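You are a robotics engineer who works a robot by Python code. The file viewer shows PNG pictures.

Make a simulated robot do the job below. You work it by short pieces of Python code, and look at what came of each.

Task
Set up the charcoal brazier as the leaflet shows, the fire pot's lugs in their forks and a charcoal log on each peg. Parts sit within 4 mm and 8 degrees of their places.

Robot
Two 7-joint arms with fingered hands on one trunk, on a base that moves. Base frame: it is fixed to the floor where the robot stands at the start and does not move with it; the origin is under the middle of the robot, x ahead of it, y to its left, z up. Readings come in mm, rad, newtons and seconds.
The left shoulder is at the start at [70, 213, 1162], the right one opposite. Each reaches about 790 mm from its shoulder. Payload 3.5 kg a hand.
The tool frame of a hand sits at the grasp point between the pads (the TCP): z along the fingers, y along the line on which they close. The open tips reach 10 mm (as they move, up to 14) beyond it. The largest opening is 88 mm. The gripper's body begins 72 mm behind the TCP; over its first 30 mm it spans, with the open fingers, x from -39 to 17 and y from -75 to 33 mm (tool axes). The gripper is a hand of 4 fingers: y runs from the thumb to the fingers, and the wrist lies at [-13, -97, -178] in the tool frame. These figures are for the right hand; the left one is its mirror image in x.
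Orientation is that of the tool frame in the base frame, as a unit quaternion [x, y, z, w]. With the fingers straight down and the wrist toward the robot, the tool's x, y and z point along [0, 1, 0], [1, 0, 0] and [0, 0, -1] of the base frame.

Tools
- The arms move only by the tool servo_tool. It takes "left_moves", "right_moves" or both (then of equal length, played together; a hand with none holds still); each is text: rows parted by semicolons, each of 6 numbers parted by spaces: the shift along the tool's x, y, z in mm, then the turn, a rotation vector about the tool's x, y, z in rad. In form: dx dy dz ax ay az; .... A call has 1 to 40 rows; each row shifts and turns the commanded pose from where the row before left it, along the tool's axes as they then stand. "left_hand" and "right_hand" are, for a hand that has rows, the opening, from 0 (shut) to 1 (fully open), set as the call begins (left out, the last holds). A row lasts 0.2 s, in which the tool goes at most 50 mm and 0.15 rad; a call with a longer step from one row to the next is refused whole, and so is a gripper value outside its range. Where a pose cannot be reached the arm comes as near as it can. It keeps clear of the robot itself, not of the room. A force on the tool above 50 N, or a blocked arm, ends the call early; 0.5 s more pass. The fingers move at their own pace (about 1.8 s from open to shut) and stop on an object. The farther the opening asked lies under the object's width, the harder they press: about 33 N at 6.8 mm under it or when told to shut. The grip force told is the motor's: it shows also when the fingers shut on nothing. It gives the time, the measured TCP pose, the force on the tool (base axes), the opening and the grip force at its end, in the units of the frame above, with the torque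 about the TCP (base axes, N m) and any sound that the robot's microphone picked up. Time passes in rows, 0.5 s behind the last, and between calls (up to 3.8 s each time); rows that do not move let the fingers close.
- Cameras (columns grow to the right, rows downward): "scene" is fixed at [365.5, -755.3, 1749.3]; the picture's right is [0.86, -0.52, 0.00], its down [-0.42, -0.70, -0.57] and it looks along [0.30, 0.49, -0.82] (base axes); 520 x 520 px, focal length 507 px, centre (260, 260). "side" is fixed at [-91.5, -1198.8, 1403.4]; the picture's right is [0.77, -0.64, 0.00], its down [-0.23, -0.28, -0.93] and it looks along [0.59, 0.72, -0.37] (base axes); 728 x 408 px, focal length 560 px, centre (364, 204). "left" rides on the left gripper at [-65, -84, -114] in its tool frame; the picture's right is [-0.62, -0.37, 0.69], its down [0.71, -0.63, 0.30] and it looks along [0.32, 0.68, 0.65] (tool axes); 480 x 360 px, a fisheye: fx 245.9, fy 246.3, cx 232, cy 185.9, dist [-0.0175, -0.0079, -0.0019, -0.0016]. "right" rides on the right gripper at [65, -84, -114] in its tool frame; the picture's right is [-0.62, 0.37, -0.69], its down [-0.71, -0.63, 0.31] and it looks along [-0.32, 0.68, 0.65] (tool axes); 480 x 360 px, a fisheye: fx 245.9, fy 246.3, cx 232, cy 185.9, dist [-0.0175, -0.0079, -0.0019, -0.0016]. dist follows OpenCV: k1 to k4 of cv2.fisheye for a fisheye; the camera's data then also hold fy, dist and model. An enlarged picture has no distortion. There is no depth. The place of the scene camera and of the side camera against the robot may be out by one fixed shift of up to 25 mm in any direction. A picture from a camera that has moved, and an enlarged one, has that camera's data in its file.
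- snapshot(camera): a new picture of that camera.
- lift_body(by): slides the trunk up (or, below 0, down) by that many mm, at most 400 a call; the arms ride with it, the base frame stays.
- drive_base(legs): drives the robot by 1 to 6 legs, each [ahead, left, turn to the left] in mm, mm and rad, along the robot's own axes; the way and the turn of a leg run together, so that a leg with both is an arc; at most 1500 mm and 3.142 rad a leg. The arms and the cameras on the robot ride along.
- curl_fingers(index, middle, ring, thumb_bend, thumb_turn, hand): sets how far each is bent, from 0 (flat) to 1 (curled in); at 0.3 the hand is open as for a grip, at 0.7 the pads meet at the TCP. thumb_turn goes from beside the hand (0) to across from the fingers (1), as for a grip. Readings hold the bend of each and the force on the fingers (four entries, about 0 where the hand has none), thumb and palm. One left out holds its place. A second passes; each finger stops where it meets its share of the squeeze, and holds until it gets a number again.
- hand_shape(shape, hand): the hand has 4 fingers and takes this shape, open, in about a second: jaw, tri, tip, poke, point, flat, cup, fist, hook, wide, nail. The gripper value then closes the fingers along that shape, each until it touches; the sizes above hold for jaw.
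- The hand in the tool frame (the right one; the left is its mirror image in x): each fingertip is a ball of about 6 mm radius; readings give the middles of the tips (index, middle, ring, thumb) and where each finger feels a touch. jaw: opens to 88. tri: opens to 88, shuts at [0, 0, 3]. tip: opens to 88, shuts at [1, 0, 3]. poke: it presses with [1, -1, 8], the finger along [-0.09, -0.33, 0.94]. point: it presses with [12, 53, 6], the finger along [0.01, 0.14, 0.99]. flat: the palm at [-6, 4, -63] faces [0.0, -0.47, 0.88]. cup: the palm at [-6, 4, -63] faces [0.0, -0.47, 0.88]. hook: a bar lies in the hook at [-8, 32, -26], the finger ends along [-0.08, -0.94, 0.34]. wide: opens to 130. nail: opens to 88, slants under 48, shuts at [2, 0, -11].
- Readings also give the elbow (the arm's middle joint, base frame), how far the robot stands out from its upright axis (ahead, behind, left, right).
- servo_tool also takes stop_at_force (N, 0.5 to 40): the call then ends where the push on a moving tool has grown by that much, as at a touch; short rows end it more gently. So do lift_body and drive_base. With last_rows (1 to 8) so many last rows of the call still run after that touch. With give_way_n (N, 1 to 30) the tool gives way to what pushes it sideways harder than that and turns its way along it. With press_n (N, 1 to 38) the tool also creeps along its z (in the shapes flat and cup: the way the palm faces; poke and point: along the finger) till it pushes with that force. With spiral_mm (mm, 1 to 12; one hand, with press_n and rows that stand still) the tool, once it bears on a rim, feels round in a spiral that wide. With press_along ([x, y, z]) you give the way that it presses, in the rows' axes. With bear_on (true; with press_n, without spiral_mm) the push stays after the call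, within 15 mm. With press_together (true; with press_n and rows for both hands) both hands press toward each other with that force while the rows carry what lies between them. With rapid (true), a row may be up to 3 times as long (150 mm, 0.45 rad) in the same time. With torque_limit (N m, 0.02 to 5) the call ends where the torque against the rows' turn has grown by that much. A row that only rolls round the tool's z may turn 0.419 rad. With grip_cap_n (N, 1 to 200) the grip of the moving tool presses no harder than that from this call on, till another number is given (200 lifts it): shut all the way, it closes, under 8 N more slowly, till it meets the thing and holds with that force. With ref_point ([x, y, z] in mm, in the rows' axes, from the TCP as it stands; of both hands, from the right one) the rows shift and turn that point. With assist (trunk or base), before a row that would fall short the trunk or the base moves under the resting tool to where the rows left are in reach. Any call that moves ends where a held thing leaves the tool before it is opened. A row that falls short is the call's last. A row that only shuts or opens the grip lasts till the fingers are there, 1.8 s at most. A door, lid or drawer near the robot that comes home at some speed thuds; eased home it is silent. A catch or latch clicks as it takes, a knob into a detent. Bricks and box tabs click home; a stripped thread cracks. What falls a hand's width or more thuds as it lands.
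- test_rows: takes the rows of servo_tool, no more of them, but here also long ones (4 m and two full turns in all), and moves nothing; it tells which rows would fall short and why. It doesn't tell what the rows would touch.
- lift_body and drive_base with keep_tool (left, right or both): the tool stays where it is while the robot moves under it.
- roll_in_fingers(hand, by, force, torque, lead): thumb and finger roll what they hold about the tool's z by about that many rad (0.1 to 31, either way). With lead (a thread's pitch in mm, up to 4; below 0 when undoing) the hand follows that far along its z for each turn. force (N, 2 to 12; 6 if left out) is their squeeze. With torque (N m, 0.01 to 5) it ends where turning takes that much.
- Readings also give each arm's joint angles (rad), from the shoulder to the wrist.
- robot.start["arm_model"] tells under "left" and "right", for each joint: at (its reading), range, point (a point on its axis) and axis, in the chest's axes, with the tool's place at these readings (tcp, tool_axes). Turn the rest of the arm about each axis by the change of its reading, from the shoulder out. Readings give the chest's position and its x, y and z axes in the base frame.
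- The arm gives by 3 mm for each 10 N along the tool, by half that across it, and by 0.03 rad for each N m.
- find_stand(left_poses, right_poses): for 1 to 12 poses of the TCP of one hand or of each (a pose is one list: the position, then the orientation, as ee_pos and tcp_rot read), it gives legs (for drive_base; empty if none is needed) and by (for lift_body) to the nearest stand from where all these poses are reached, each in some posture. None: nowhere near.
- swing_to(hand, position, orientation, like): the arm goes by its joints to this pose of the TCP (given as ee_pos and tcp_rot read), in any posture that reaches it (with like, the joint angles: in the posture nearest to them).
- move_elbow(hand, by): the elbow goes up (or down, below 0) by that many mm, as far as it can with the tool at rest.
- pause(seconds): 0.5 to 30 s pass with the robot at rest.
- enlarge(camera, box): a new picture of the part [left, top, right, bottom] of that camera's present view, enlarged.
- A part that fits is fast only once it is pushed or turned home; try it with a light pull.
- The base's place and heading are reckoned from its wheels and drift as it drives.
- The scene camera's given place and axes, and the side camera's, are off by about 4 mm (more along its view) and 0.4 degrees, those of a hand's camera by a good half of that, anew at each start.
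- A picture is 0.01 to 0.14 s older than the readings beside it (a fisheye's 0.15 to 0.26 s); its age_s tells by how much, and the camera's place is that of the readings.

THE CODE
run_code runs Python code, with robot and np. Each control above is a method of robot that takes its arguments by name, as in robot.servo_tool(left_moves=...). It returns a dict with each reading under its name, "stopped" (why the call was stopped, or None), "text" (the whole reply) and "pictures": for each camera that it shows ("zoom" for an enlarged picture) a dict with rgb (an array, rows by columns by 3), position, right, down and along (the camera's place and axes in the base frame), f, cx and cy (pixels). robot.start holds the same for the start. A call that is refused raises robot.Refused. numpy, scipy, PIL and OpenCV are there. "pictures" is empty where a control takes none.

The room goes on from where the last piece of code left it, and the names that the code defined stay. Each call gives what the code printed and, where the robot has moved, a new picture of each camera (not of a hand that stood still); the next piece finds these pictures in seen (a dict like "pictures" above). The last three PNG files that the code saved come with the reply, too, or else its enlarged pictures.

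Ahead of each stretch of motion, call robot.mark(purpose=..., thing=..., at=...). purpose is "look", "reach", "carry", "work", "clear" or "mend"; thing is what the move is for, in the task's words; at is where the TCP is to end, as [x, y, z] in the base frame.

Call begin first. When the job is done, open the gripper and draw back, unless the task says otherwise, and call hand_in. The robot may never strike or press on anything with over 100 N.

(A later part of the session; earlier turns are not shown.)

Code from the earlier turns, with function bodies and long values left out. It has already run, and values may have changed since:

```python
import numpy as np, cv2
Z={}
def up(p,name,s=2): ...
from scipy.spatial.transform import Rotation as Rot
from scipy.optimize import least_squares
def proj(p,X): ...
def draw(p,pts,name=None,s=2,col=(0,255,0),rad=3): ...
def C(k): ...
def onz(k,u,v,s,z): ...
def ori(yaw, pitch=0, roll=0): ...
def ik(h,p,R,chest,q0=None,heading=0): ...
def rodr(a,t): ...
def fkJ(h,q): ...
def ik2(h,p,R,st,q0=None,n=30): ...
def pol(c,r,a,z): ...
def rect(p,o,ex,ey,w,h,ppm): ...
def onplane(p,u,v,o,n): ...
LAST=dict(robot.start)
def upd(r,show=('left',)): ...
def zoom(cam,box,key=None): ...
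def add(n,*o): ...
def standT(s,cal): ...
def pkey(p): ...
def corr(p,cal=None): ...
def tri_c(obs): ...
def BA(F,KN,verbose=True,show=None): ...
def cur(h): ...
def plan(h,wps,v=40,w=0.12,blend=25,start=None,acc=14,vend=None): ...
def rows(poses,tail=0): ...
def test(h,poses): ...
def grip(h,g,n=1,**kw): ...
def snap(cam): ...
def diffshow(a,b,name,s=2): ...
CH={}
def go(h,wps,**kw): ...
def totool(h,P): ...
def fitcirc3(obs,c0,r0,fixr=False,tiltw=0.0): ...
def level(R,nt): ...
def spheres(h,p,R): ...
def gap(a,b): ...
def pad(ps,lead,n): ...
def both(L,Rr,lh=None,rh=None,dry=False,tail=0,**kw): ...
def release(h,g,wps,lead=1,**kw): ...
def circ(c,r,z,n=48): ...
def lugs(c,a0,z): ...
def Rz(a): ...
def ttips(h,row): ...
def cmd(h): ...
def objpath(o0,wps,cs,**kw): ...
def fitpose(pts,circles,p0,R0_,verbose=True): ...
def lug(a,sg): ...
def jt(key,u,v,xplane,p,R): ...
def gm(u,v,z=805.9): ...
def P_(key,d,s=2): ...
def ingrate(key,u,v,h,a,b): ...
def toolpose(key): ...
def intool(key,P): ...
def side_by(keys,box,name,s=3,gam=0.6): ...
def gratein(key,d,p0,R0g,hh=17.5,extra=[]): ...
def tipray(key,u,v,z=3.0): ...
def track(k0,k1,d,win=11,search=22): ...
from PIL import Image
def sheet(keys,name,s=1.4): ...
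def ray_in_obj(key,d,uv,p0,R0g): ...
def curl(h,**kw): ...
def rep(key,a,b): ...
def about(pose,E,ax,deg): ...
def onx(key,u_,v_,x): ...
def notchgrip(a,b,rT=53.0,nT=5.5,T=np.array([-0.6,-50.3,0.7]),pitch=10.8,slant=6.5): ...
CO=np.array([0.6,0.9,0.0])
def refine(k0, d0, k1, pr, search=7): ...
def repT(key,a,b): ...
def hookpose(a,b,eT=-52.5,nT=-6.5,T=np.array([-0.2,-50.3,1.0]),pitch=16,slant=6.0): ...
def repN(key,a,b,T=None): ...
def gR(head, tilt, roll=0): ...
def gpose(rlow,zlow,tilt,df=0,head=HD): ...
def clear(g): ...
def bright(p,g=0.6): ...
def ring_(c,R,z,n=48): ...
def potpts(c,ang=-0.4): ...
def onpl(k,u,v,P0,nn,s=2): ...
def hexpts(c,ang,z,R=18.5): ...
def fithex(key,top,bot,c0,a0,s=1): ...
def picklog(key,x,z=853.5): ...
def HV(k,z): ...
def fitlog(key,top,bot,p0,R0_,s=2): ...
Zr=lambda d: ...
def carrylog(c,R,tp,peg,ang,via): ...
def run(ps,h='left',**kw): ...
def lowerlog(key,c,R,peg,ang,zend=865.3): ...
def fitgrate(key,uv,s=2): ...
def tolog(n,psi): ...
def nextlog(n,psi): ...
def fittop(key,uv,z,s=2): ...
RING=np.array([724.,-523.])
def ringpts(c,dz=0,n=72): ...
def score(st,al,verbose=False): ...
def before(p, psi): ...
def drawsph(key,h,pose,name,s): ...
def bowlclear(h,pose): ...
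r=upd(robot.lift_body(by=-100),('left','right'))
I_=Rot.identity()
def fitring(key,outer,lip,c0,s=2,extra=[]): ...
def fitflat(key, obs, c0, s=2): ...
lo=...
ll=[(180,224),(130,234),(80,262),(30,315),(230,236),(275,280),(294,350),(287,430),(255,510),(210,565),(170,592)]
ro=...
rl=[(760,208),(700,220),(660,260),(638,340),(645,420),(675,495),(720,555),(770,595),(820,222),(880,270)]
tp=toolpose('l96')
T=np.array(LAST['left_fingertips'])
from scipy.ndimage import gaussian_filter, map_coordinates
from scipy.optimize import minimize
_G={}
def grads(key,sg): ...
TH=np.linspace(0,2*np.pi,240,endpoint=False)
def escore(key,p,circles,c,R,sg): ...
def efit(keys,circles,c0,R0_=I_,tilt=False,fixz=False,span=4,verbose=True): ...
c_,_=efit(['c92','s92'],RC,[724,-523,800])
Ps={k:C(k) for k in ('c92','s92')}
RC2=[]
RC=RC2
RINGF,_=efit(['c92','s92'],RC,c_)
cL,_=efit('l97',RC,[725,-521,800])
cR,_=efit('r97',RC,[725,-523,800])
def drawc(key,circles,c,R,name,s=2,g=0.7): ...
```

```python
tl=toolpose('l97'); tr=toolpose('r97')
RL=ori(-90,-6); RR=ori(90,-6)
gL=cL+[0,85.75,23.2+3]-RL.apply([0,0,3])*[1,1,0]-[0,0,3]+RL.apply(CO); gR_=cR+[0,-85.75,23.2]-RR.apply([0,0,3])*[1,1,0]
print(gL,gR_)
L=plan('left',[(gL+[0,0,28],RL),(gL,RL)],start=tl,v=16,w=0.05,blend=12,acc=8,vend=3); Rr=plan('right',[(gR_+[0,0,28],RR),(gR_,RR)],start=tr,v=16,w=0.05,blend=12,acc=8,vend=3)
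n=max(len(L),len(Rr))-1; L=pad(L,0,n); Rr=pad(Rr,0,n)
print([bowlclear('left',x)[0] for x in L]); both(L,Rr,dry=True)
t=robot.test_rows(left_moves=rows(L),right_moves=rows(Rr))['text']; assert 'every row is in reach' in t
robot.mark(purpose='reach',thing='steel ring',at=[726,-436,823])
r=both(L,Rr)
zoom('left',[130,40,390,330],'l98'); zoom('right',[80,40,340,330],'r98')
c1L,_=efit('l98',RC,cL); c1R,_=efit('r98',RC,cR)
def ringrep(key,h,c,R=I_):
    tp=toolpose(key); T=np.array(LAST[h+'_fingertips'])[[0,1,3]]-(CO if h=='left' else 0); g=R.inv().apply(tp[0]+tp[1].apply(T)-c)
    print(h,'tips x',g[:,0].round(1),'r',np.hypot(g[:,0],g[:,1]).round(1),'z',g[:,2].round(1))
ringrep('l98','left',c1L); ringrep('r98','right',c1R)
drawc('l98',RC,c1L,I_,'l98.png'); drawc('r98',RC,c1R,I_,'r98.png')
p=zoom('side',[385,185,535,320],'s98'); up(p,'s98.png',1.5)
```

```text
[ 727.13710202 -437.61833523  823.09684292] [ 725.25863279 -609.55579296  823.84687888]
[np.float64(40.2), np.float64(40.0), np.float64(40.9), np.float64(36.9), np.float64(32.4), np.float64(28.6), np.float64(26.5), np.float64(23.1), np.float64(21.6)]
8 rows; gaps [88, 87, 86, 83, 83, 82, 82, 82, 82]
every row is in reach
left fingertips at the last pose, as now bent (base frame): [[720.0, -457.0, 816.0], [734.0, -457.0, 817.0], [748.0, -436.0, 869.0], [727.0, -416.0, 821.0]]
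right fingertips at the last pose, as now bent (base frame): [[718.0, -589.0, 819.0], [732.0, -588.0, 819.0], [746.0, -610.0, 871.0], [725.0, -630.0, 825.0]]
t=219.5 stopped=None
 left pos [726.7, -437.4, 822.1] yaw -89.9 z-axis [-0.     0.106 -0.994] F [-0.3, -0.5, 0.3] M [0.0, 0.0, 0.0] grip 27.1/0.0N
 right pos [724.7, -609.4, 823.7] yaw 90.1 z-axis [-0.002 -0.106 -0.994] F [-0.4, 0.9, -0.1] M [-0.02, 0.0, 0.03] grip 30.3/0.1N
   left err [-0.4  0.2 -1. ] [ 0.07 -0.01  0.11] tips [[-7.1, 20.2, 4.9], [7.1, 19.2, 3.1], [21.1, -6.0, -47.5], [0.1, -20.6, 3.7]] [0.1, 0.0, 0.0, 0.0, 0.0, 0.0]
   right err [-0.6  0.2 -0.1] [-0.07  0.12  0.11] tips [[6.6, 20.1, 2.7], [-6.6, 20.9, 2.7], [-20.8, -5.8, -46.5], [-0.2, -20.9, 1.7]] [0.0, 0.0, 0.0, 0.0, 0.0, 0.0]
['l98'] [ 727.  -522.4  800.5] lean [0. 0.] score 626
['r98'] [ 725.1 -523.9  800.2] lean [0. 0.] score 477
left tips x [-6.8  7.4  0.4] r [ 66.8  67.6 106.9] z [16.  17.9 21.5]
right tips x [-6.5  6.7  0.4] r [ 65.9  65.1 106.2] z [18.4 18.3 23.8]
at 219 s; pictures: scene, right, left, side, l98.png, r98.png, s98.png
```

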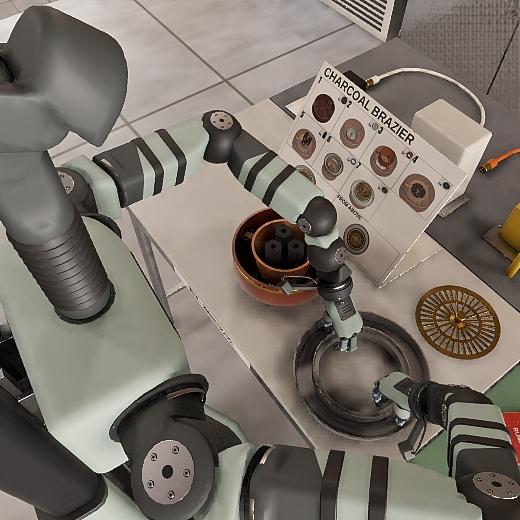

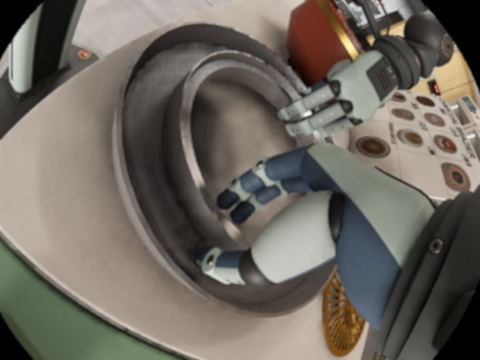

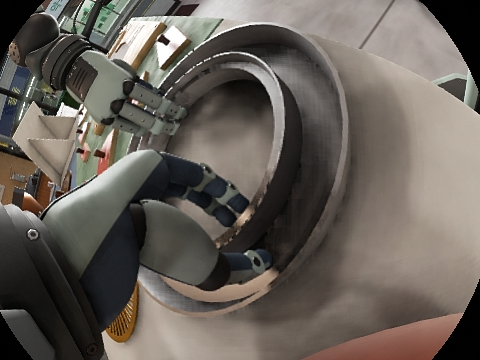

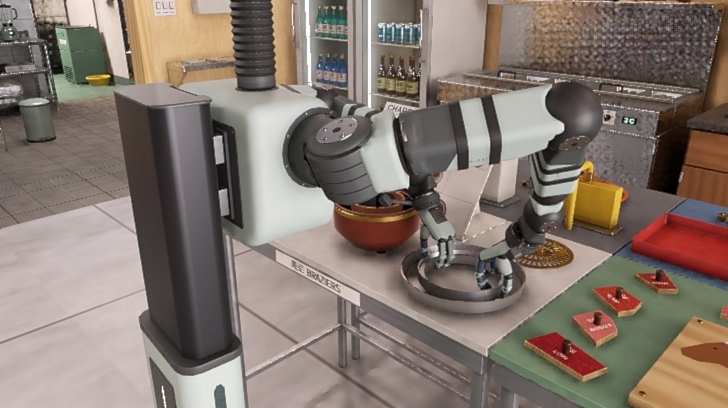

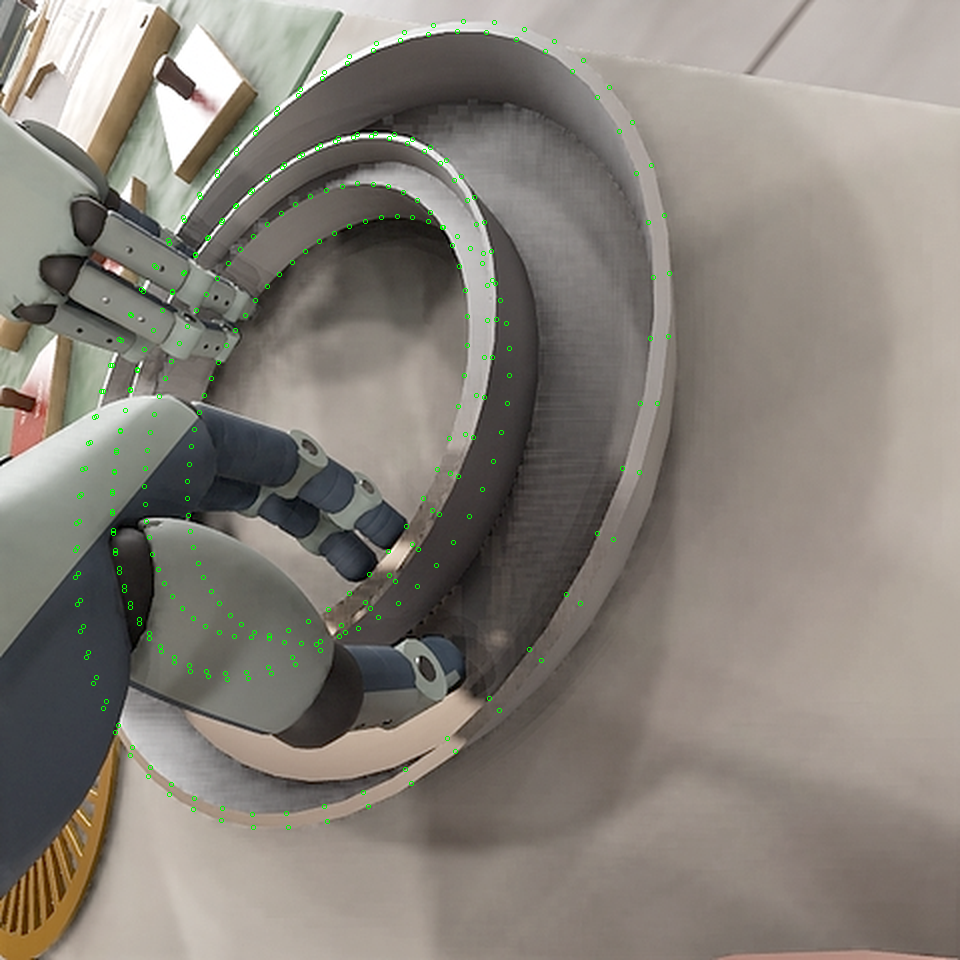

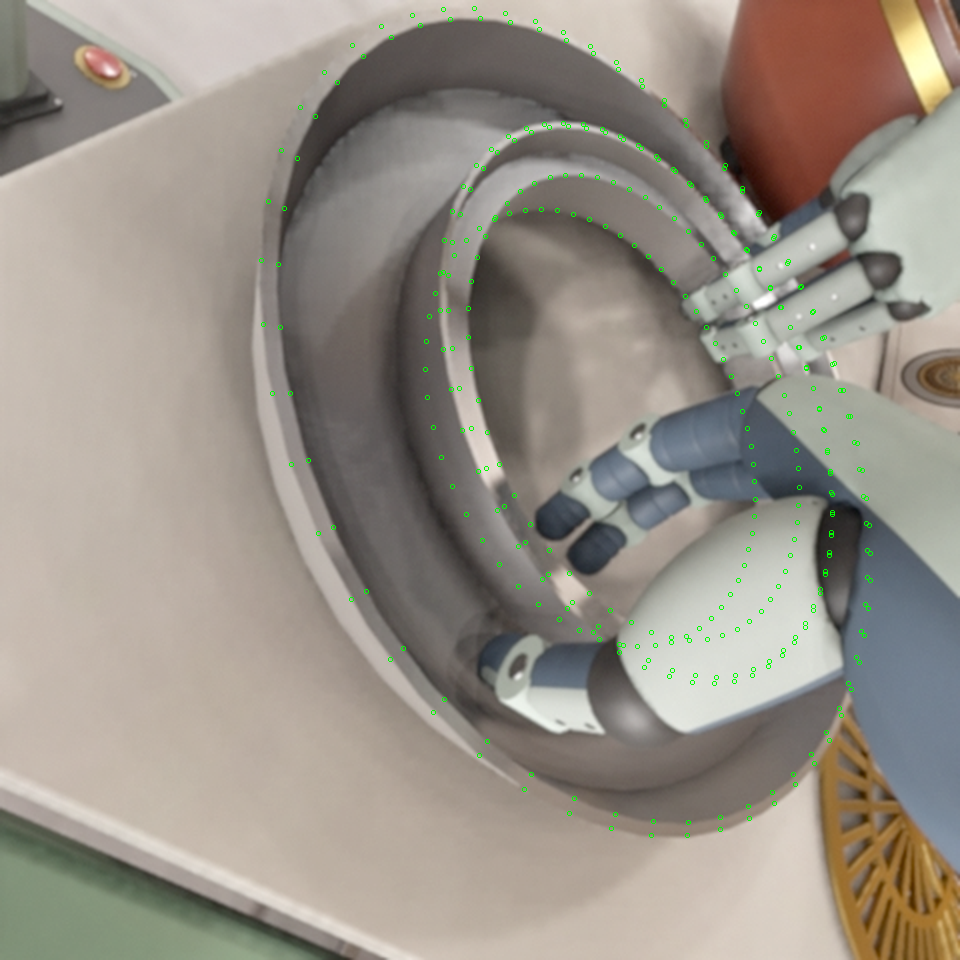

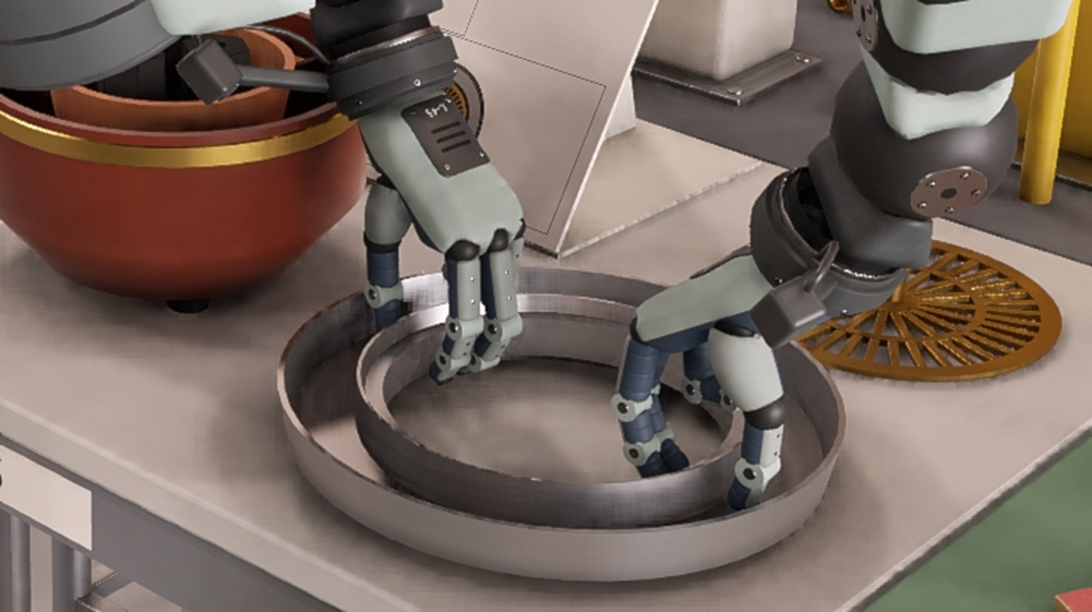

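```python
z2='; '.join(['0 0 0 0 0 0']*3)
r=upd(robot.servo_tool(left_moves=z2,right_moves=z2,left_hand=0.0,right_hand=0.0,grip_cap_n=22),('left','right'))
for h in ('left','right'): print(r[h+'_fingertips'],r[h+'_finger forces'],r.get(h+'_touch'),r.get(h+'_mean force'))
for l in r['text'].split('\n'):
    if not any(l.startswith(x) for x in ('left','right','clock','trunk','robot x','stands out','chest','at ')): print('  >',l)
zoom('left',[130,40,390,330],'l99'); zoom('right',[80,40,340,330],'r99')
c2L,R2L=efit('l99',RC,c1L,tilt=True,span=2); c2R,R2R=efit('r99',RC,c1R,tilt=True,span=2)
ringrep('l99','left',c2L,R2L); ringrep('r99','right',c2R,R2R)
p=zoom('side',[385,185,535,320],'s99'); up(p,'s99.png',1.5)
p=zoom('left',[195,170,295,290],'l99t'); up(bright(p,0.6),'l99t.png',1.5)
```

```text
t=221.6 stopped=None
 left pos [726.6, -436.6, 821.9] yaw -89.8 z-axis [-0.     0.106 -0.994] F [-0.5, -2.5, -0.1] M [-0.07, -0.02, 0.04] grip 5.1/22.2N
 right pos [725.1, -607.6, 824.5] yaw 90.0 z-axis [-0.002 -0.104 -0.995] F [1.0, 2.1, 0.0] M [0.06, 0.0, 0.0] grip 6.5/22.0N
[[-10.5, 8.1, 4.2], [6.0, 9.7, 3.7], [21.1, -6.6, -53.1], [-1.0, -10.1, 2.5]] [12.6, 10.6, 0.0, 0.0, 20.4, 0.0] [[-9.6, 4.4, 3.9], [5.9, 6.1, 3.0], None, [-1.8, -5.5, 1.3]] [0.02, -1.75, 0.12]
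[[6.5, 10.4, 3.3], [-3.9, 9.5, 2.9], [-21.3, -6.6, -49.5], [2.7, -9.4, 1.9]] [11.2, 12.9, 0.0, 0.1, 19.6, 0.0] [[6.6, 8.2, 3.1], [-2.2, 6.5, 4.6], None, [0.9, -6.8, 1.8]] [-0.08, 1.45, 0.08]
['l99'] [ 723.  -522.7  800.4] lean [-0.48 -1.14] score 534
['r99'] [ 724.6 -523.   801. ] lean [-0.19  0.26] score 489
left tips x [-8.   8.5  1.5] r [78.6 77.1 96.2] z [14.6 14.8 17.7]
right tips x [-5.6  4.8 -1.7] r [76.3 77.1 95.7] z [17.4 17.8 20.7]
at 222 s; pictures: scene, right, left, side, s99.png, l99t.png
```

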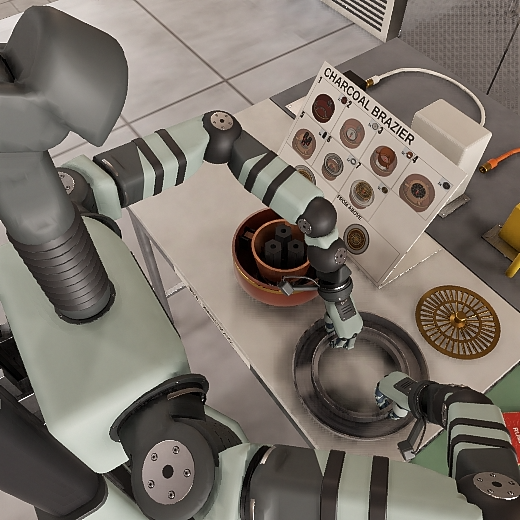

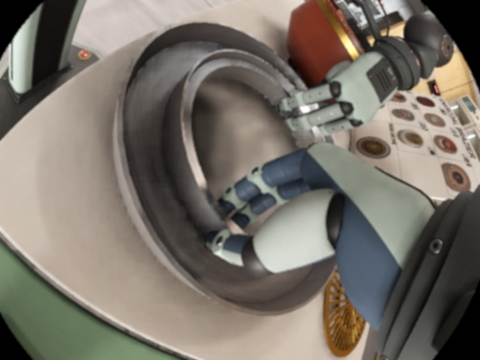

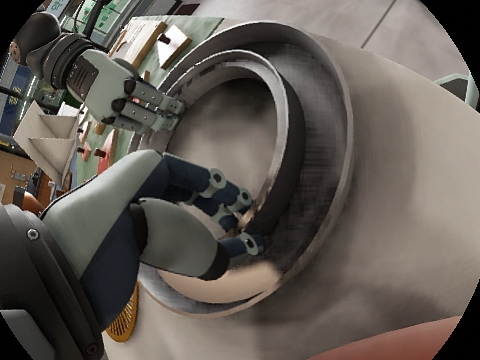

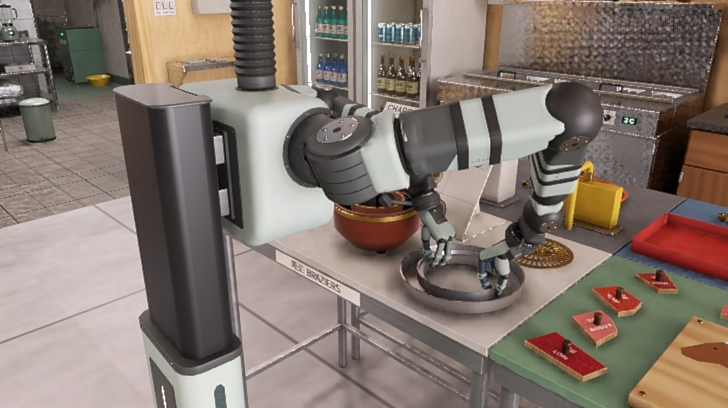

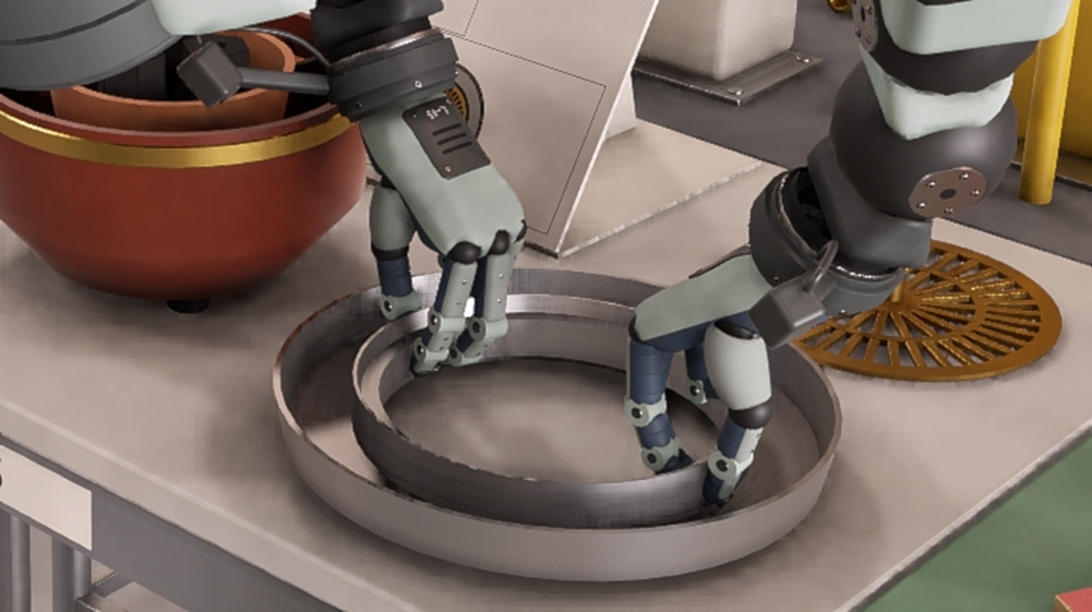

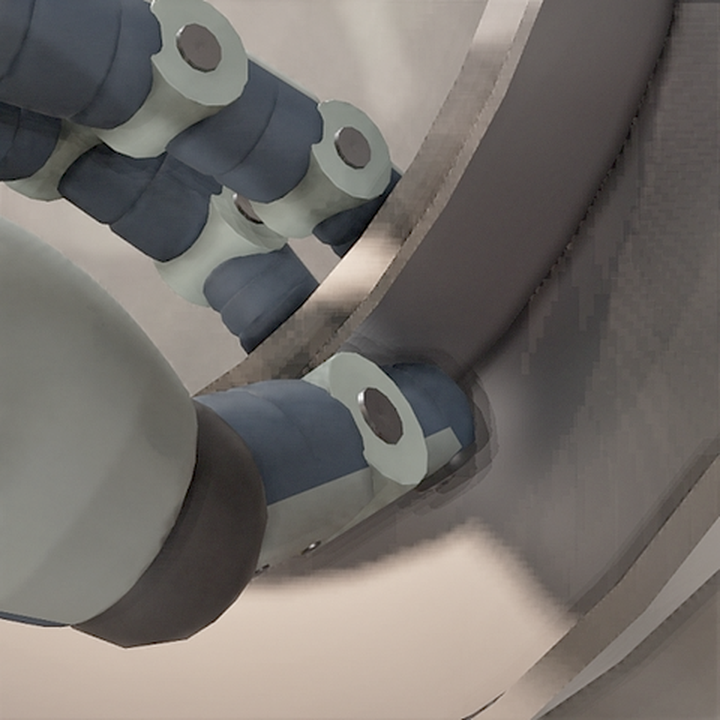

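```python
tl=toolpose('l99'); tr=toolpose('r99'); o0=((c2L+c2R)/2,I_)
L,Rr=objpath(o0,[(o0[0]+[0,0,22],I_)],[tl,tr],v=7,acc=3)
robot.mark(purpose='carry',thing='steel ring',at=[726,-437,844])
r=both(L,Rr)
for h in ('left','right'): print(r.get(h+'_touch'))
zoom('left',[130,40,390,330],'l100'); zoom('right',[80,40,340,330],'r100')
c3L,R3L=efit('l100',RC,c2L+[0,0,20],tilt=True,span=2); c3R,R3R=efit('r100',RC,c2R+[0,0,20],tilt=True,span=2)
ringrep('l100','left',c3L,R3L); ringrep('r100','right',c3R,R3R)
p=zoom('side',[385,185,535,320],'s100'); cS,RS=efit('s100',RC,RINGF+[-1.5,0,20],tilt=True,span=2); drawc('s100',RC,cS,RS,'s100.png',1.5,1)
```

```text
t=223.3 stopped=None
 left pos [726.0, -437.5, 843.1] yaw -89.9 z-axis [-0.002  0.102 -0.995] F [-0.9, -2.8, -2.3] M [-0.04, 0.0, -0.06] grip 5.6/22.3N
 right pos [725.4, -608.2, 844.7] yaw 90.0 z-axis [ 0.    -0.104 -0.995] F [0.3, 3.0, -0.8] M [0.14, 0.01, 0.07] grip 5.8/22.2N
   left err [-0.   0.6 -0.3] [-0.07  0.14  0.06] tips [[-5.7, 9.5, 3.8], [6.0, 9.7, 3.7], [21.9, -4.0, -56.0], [-1.0, -10.1, 2.5]] [12.7, 10.4, 0.1, 0.1, 20.0, 0.0]
   right err [-0.1  0.8 -0.3] [-0.   -0.14 -0.16] tips [[7.2, 9.5, 3.3], [-8.6, 9.1, 2.7], [-20.9, -4.9, -55.7], [0.0, -8.7, 2.1]] [11.6, 14.1, 0.0, 0.1, 21.0, 0.1]
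[[-4.8, 6.3, 4.4], [6.4, 6.3, 3.0], None, [-1.1, -5.7, 2.2]]
[[7.5, 6.8, 4.1], [-11.3, 5.4, 5.2], None, [0.7, -6.1, 1.8]]
['l100'] [ 725.5 -521.5  821.2] lean [-1.22  0.19] score 616
['r100'] [ 724.8 -523.1  823.2] lean [-1.32  0.27] score 481
left tips x [-5.2  6.5 -0.5] r [75.8 75.7 95. ] z [17.9 17.7 21.1]
right tips x [-5.6 10.2  1.7] r [76.6 77.3 94.3] z [18.1 18.4 20.9]
['s100'] [ 724.1 -522.3  821.6] lean [-1.38  0.04] score 611
at 223 s; pictures: scene, right, left, side, s100.png
```

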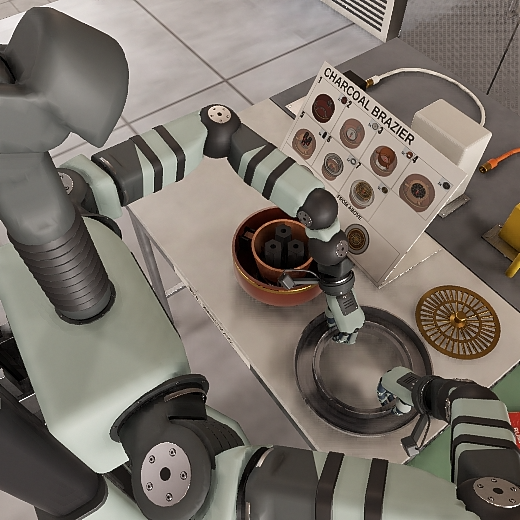

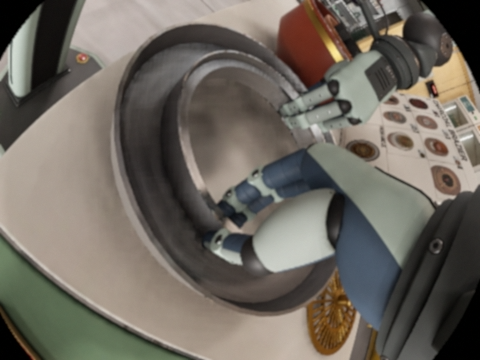

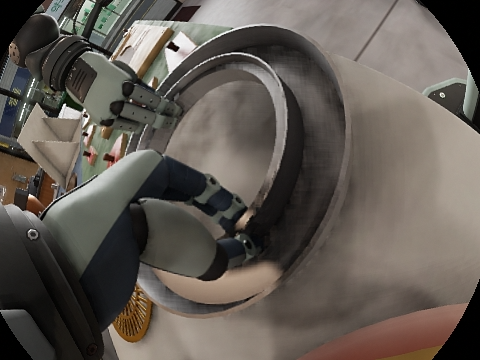

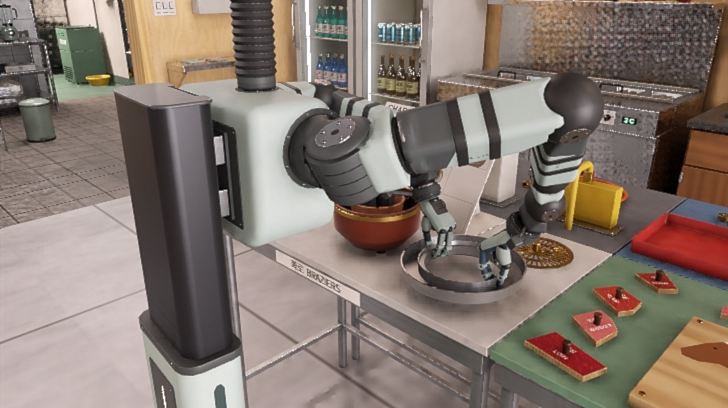

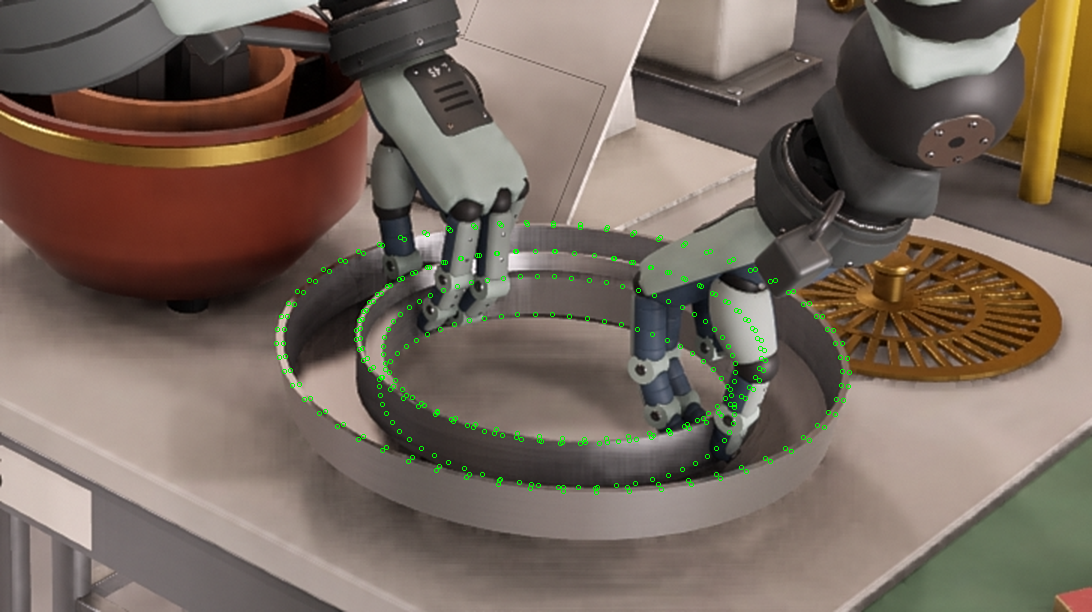

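```python
ims=[]
for i in range(3):
    rr=robot.enlarge(camera='left',box=[195.,170.,295.,290.]); p=rr['pictures']['zoom']; print(rr.get('clock'),rr.get('left_fingertips'),rr.get('right_fingertips')); ims.append(bright(p,0.6)['rgb'])
im2=[]
for i in range(3):
    rr=robot.enlarge(camera='right',box=[175.,170.,275.,290.]); p=rr['pictures']['zoom']; im2.append(bright(p,0.6)['rgb'])
Image.fromarray(np.vstack([np.hstack(ims),np.hstack(im2)])).save('w100.png')
BC=[(105,0),(99.6,0)]
zoom('scene',[228,198,344,314],'c100'); bF,_=efit(['c94'],BC,[723.4,-250.3,915],fixz=True); efit(['c94','s86'],BC,[723.4,-250.3,915]); efit(['c100'],BC,[723.4,-250.3,915],fixz=True)
o0=(np.array([725.2,-522.3,822.2]),Rot.from_rotvec([0,np.radians(-1.3),0])); tl=toolpose('l100'); tr=toolpose('r100')
tgt=np.array([723.4+2.2,-250.3+1.0,926.])
wps=[(np.array([725,-521,938.]),I_),(np.array([725.5,-420,942.]),I_),(tgt+[0,-20,10],I_),(tgt,I_)]
kw=dict(v=30,w=0.05,blend=36,acc=8)
gs=plan('left',wps,start=o0,**kw); L,Rr=objpath(o0,wps,[tl,tr],**kw)
def ringclear(g):
    P=np.r_[ring_([0,0],128.7,34,90),ring_([0,0],124,8,90),ring_([0,0],110,8,90),ring_([0,0],96,0,90),ring_([0,0],80,8,90)]; P=g[1].apply(P)+g[0]; r_=np.hypot(P[:,0]-725.6,P[:,1]+249.3)
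    a_=np.hypot(np.maximum(r_-106,0),np.maximum(P[:,2]-915.6,0)).min(); b_=np.hypot(np.maximum(r_-45,0),np.maximum(P[:,2]-926,0)).min(); return round(float(a_)),round(float(b_))
print([ringclear(g) for g in gs]); print(np.array([g[0] for g in gs]).round()); both(L,Rr,dry=True)
```

```text
None None None
None None None
None None None
['c94'] [ 723.6 -250.6  915. ] lean [0. 0.] score 325
['c94', 's86'] [ 723.7 -250.5  914.8] lean [0. 0.] score 617
['c100'] [ 723.4 -250.4  915. ] lean [0. 0.] score 211
[(38, 99), (38, 99), (38, 99), (38, 99), (38, 99), (42, 100), (39, 89), (32, 62), (25, 37), (26, 23), (25, 15), (24, 14), (23, 12), (22, 11), (20, 17), (18, 21), (14, 28), (11, 34), (10, 36)]
[[ 725. -522.  822.]
 [ 725. -522.  827.]
 [ 725. -522.  839.]
 [ 725. -522.  858.]
 [ 725. -522.  885.]
 [ 725. -520.  914.]
 [ 725. -505.  936.]
 [ 725. -477.  940.]
 [ 725. -448.  941.]
 [ 725. -419.  941.]
 [ 726. -390.  941.]
 [ 726. -361.  940.]
 [ 726. -332.  938.]
 [ 726. -307.  937.]
 [ 726. -286.  936.]
 [ 726. -270.  933.]
 [ 726. -259.  930.]
 [ 726. -252.  927.]
 [ 726. -249.  926.]]
18 rows; gaps [81, 81, 81, 81, 81, 81, 81, 81, 81, 81, 81, 81, 81, 81, 81, 81, 81, 81, 81]
every row is in reach
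left fingertips at the last pose, as now bent (base frame): [[721.0, -173.0, 943.0], [734.0, -173.0, 944.0], [751.0, -167.0, 1004.0], [727.0, -155.0, 947.0]]
right fingertips at the last pose, as now bent (base frame): [[719.0, -326.0, 946.0], [737.0, -327.0, 946.0], [749.0, -334.0, 1005.0], [727.0, -345.0, 949.0]]
at 223 s; pictures: scene, side, w100.png
```

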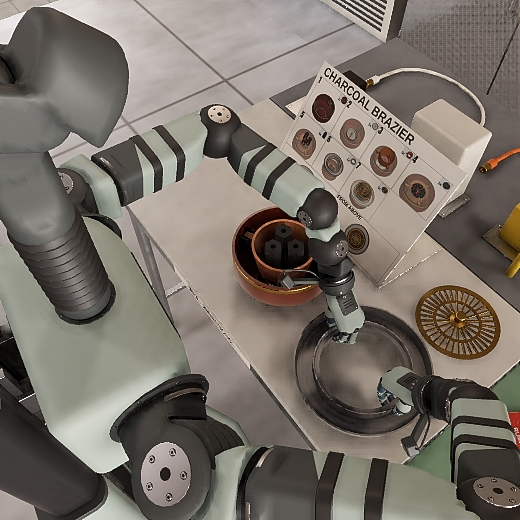

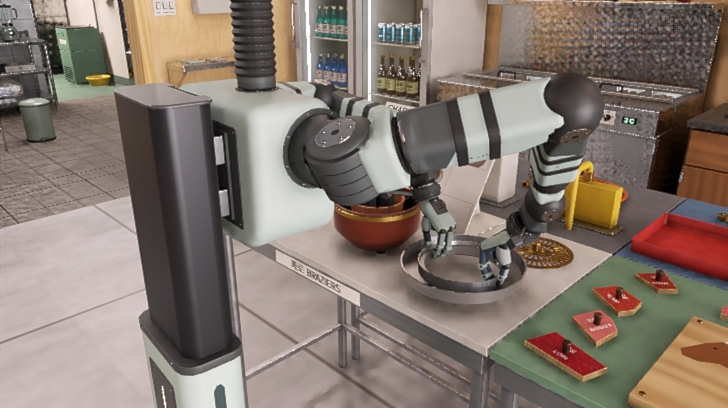

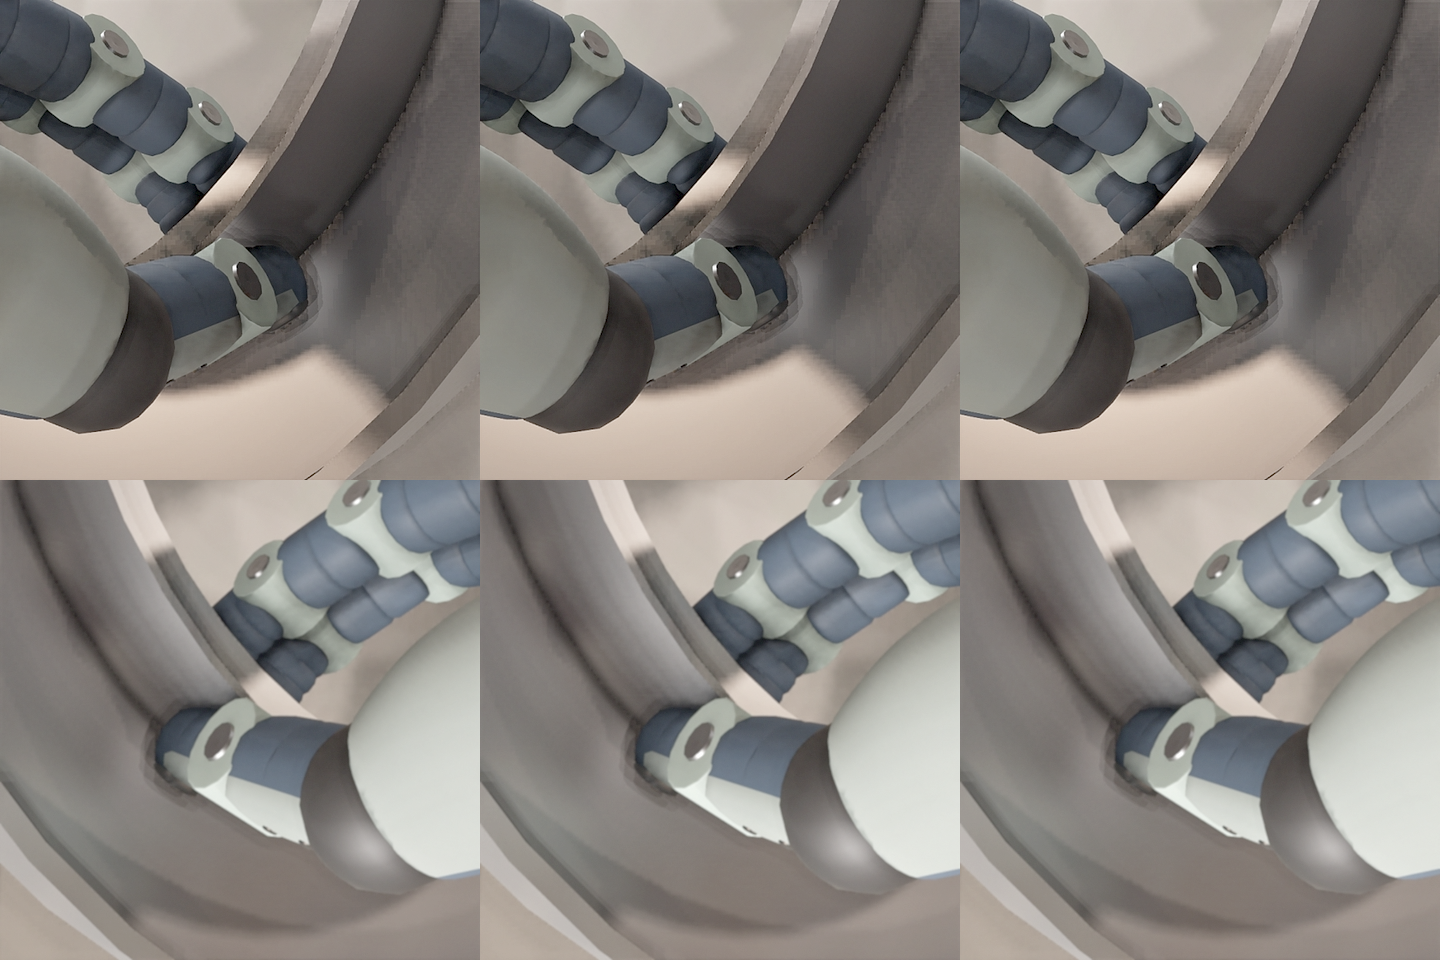

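```python
z2='; '.join(['0 0 0 0 0 0']*2)
r=upd(robot.servo_tool(left_moves=z2,right_moves=z2,grip_cap_n=13),('left','right'))
for h in ('left','right'): print(r[h+'_fingertips'],r[h+'_finger forces'],r.get(h+'_touch'),r.get(h+'_mean force'))
zoom('left',[130,40,390,330],'l101'); zoom('right',[80,40,340,330],'r101')
c4L,R4L=efit('l101',RC,c3L,R3L,tilt=True,span=2); c4R,R4R=efit('r101',RC,c3R,R3R,tilt=True,span=2)
ringrep('l101','left',c4L,R4L); ringrep('r101','right',c4R,R4R)
p=zoom('side',[385,185,535,320],'s101'); cS,RS=efit('s101',RC,cS,RS,tilt=True,span=2)
a_=zoom('left',[195,170,295,290]); b_=zoom('right',[175,170,275,290]); Image.fromarray(np.hstack([bright(a_,.6)['rgb'],bright(b_,.6)['rgb']])).save('w101.png')
```

```text
t=224.2 stopped=None
 left pos [726.0, -437.6, 843.2] yaw -89.9 z-axis [-0.002  0.102 -0.995] F [-0.5, -2.7, -1.2] M [-0.05, 0.01, -0.05] grip 5.9/13.8N
 right pos [725.4, -608.5, 844.6] yaw 90.0 z-axis [ 0.    -0.104 -0.995] F [-0.1, 3.0, -1.5] M [0.06, -0.01, -0.02] grip 5.8/13.1N
[[-6.9, 9.2, 4.2], [7.8, 10.1, 2.7], [21.9, -4.0, -56.0], [-1.0, -10.1, 2.5]] [9.5, 6.6, 0.0, 0.0, 13.1, 0.1] [[-6.3, 4.9, 5.4], [7.5, 5.7, 2.6], None, [-0.8, -6.2, 1.5]] [-0.2, -2.67, -1.42]
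[[7.8, 9.1, 4.3], [-7.0, 8.9, 3.4], [-20.9, -4.9, -55.7], [1.0, -9.6, 2.1]] [6.7, 8.0, 0.0, 0.1, 12.0, 0.0] [[9.4, 7.0, 3.9], [-7.4, 6.3, 4.2], None, [1.2, -6.0, 1.8]] [0.2, 2.67, -1.06]
['l101'] [ 725.2 -521.5  820.5] lean [-1.07 -0.07] score 617
['r101'] [ 725.4 -523.2  823.2] lean [-1.29  0.02] score 479
left tips x [-6.1  8.7 -0.1] r [76.1 75.4 94.9] z [18.  19.1 21.5]
right tips x [-6.7  8.1  0.2] r [77.2 77.5 95.3] z [17.5 18.  21.4]
['s101'] [ 723.3 -522.5  821.4] lean [-1.17 -0.08] score 616
at 224 s; pictures: scene, side, w101.png
```

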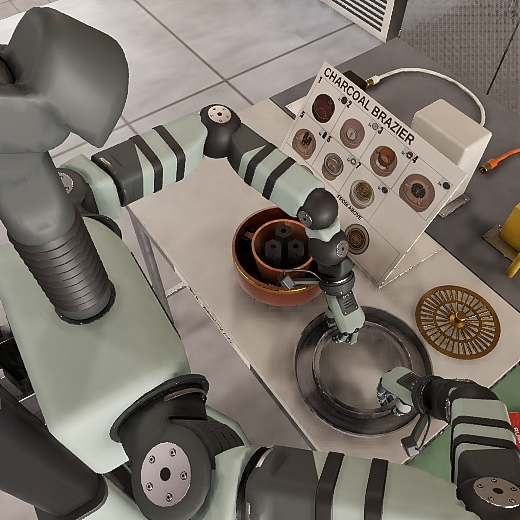

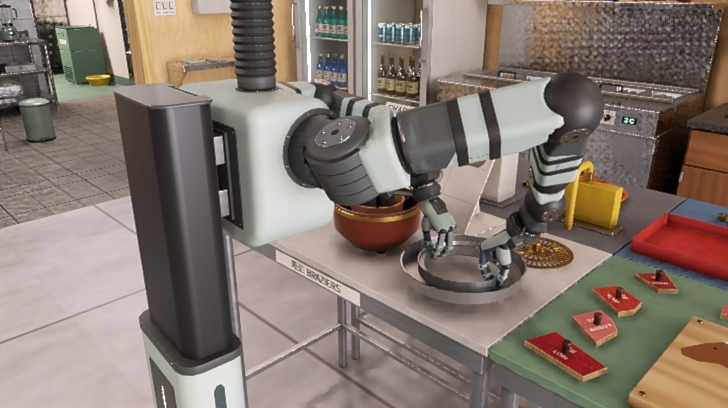

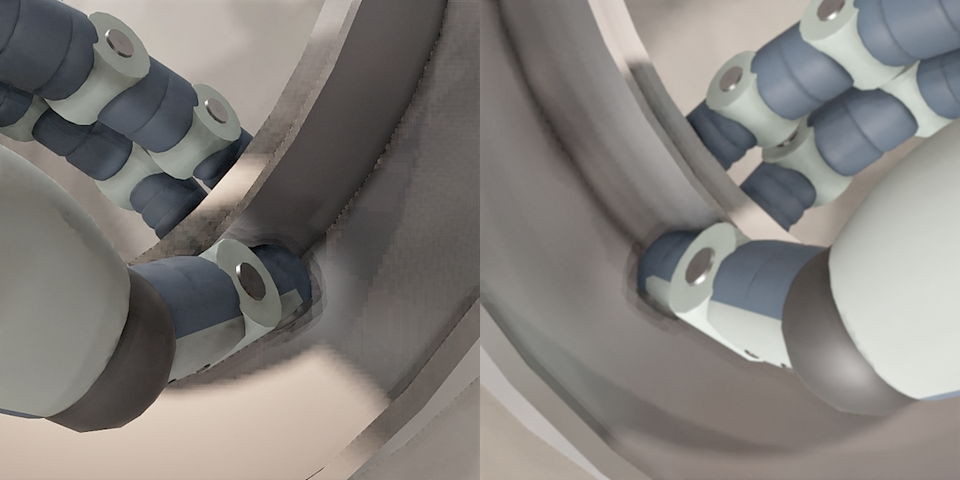

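```python
o0=(np.array([725.3,-522.4,821.8]),Rot.from_rotvec([0,np.radians(-1.2),0])); tl=toolpose('l101'); tr=toolpose('r101')
tgt=np.array([723.6+2.0,-250.5+0.2,925.])
wps=[(np.array([725,-521,942.]),I_),(np.array([725.5,-420,946.]),I_),(tgt+[0,-22,17],I_),(tgt,I_)]
kw=dict(v=30,w=0.05,blend=30,acc=8)
gs=plan('left',wps,start=o0,**kw); L,Rr=objpath(o0,wps,[tl,tr],**kw); print([ringclear(g) for g in gs])
t=robot.test_rows(left_moves=rows(L),right_moves=rows(Rr))['text']; assert 'every row is in reach' in t
robot.mark(purpose='carry',thing='steel ring',at=[float(v) for v in (L[-1][0]-CO).round()])
r=both(L,Rr)
zoom('left',[130,40,390,330],'l102'); zoom('right',[80,40,340,330],'r102')
c5L,R5L=efit('l102',RC,tgt,tilt=True,span=3); c5R,R5R=efit('r102',RC,tgt,tilt=True,span=3)
ringrep('l102','left',c5L,R5L); ringrep('r102','right',c5R,R5R)
drawc('l102',RC,c5L,R5L,'l102.png')
p=zoom('side',[310,150,445,265],'s102'); cS,RS=efit('s102',RC,tgt-[2,0,0],tilt=True,span=3); drawc('s102',RC,cS,RS,'s102.png',1.5,1)
p=zoom('scene',[210,175,365,330],'c102'); cT,RT=efit('c102',RC,tgt-[2,0,0],tilt=True,span=3); drawc('c102',RC,cT,RT,'c102.png',2,0.8)
```

```text
[(39, 100), (38, 99), (38, 99), (38, 99), (38, 99), (43, 101), (44, 93), (36, 67), (29, 42), (30, 28), (30, 19), (29, 18), (28, 18), (27, 17), (26, 21), (21, 24), (15, 28), (11, 33), (9, 35)]
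t=228.1 stopped=None
 left pos [729.3, -163.7, 947.6] yaw -90.3 z-axis [-0.02   0.098 -0.995] F [0.1, -5.0, -1.1] M [-0.05, 0.0, 0.01] grip 6.4/13.1N
 right pos [726.6, -333.3, 948.9] yaw 89.9 z-axis [-0.02  -0.104 -0.994] F [0.4, 4.8, -2.5] M [0.09, -0.04, -0.02] grip 6.9/13.4N
   left err [2.3 2.  1. ] [-0.28 -0.15 -0.17] tips [[-7.8, 8.2, 3.3], [6.6, 10.1, 2.1], [21.9, -4.0, -56.0], [-1.0, -10.1, 2.5]] [10.0, 5.5, 0.0, 0.0, 11.2, 0.0]
   right err [-0.3  3.3  0. ] [ 0.08 -0.24 -0.29] tips [[8.6, 10.7, 2.9], [-7.5, 10.6, 3.7], [-20.9, -4.9, -55.7], [0.7, -8.4, 1.5]] [6.4, 8.6, 0.0, 0.0, 10.8, 0.1]
['l102'] [ 726.  -247.8  925. ] lean [1.07 0.14] score 670
['r102'] [ 725.2 -250.1  925.8] lean [1.07 0.43] score 521
left tips x [-6.8  7.6  0. ] r [77.  75.  94.8] z [18.9 19.9 21.6]
right tips x [-7.2  8.9  0.7] r [75.8 76.2 94.3] z [18.4 17.6 21.7]
['s102'] [ 713.4 -254.   930.4] lean [ 1.18 -0.36] score 336
['c102'] [ 725.1 -248.3  925.1] lean [1.04 0.18] score 778
at 228 s; pictures: scene, right, left, side, l102.png, s102.png, c102.png
```

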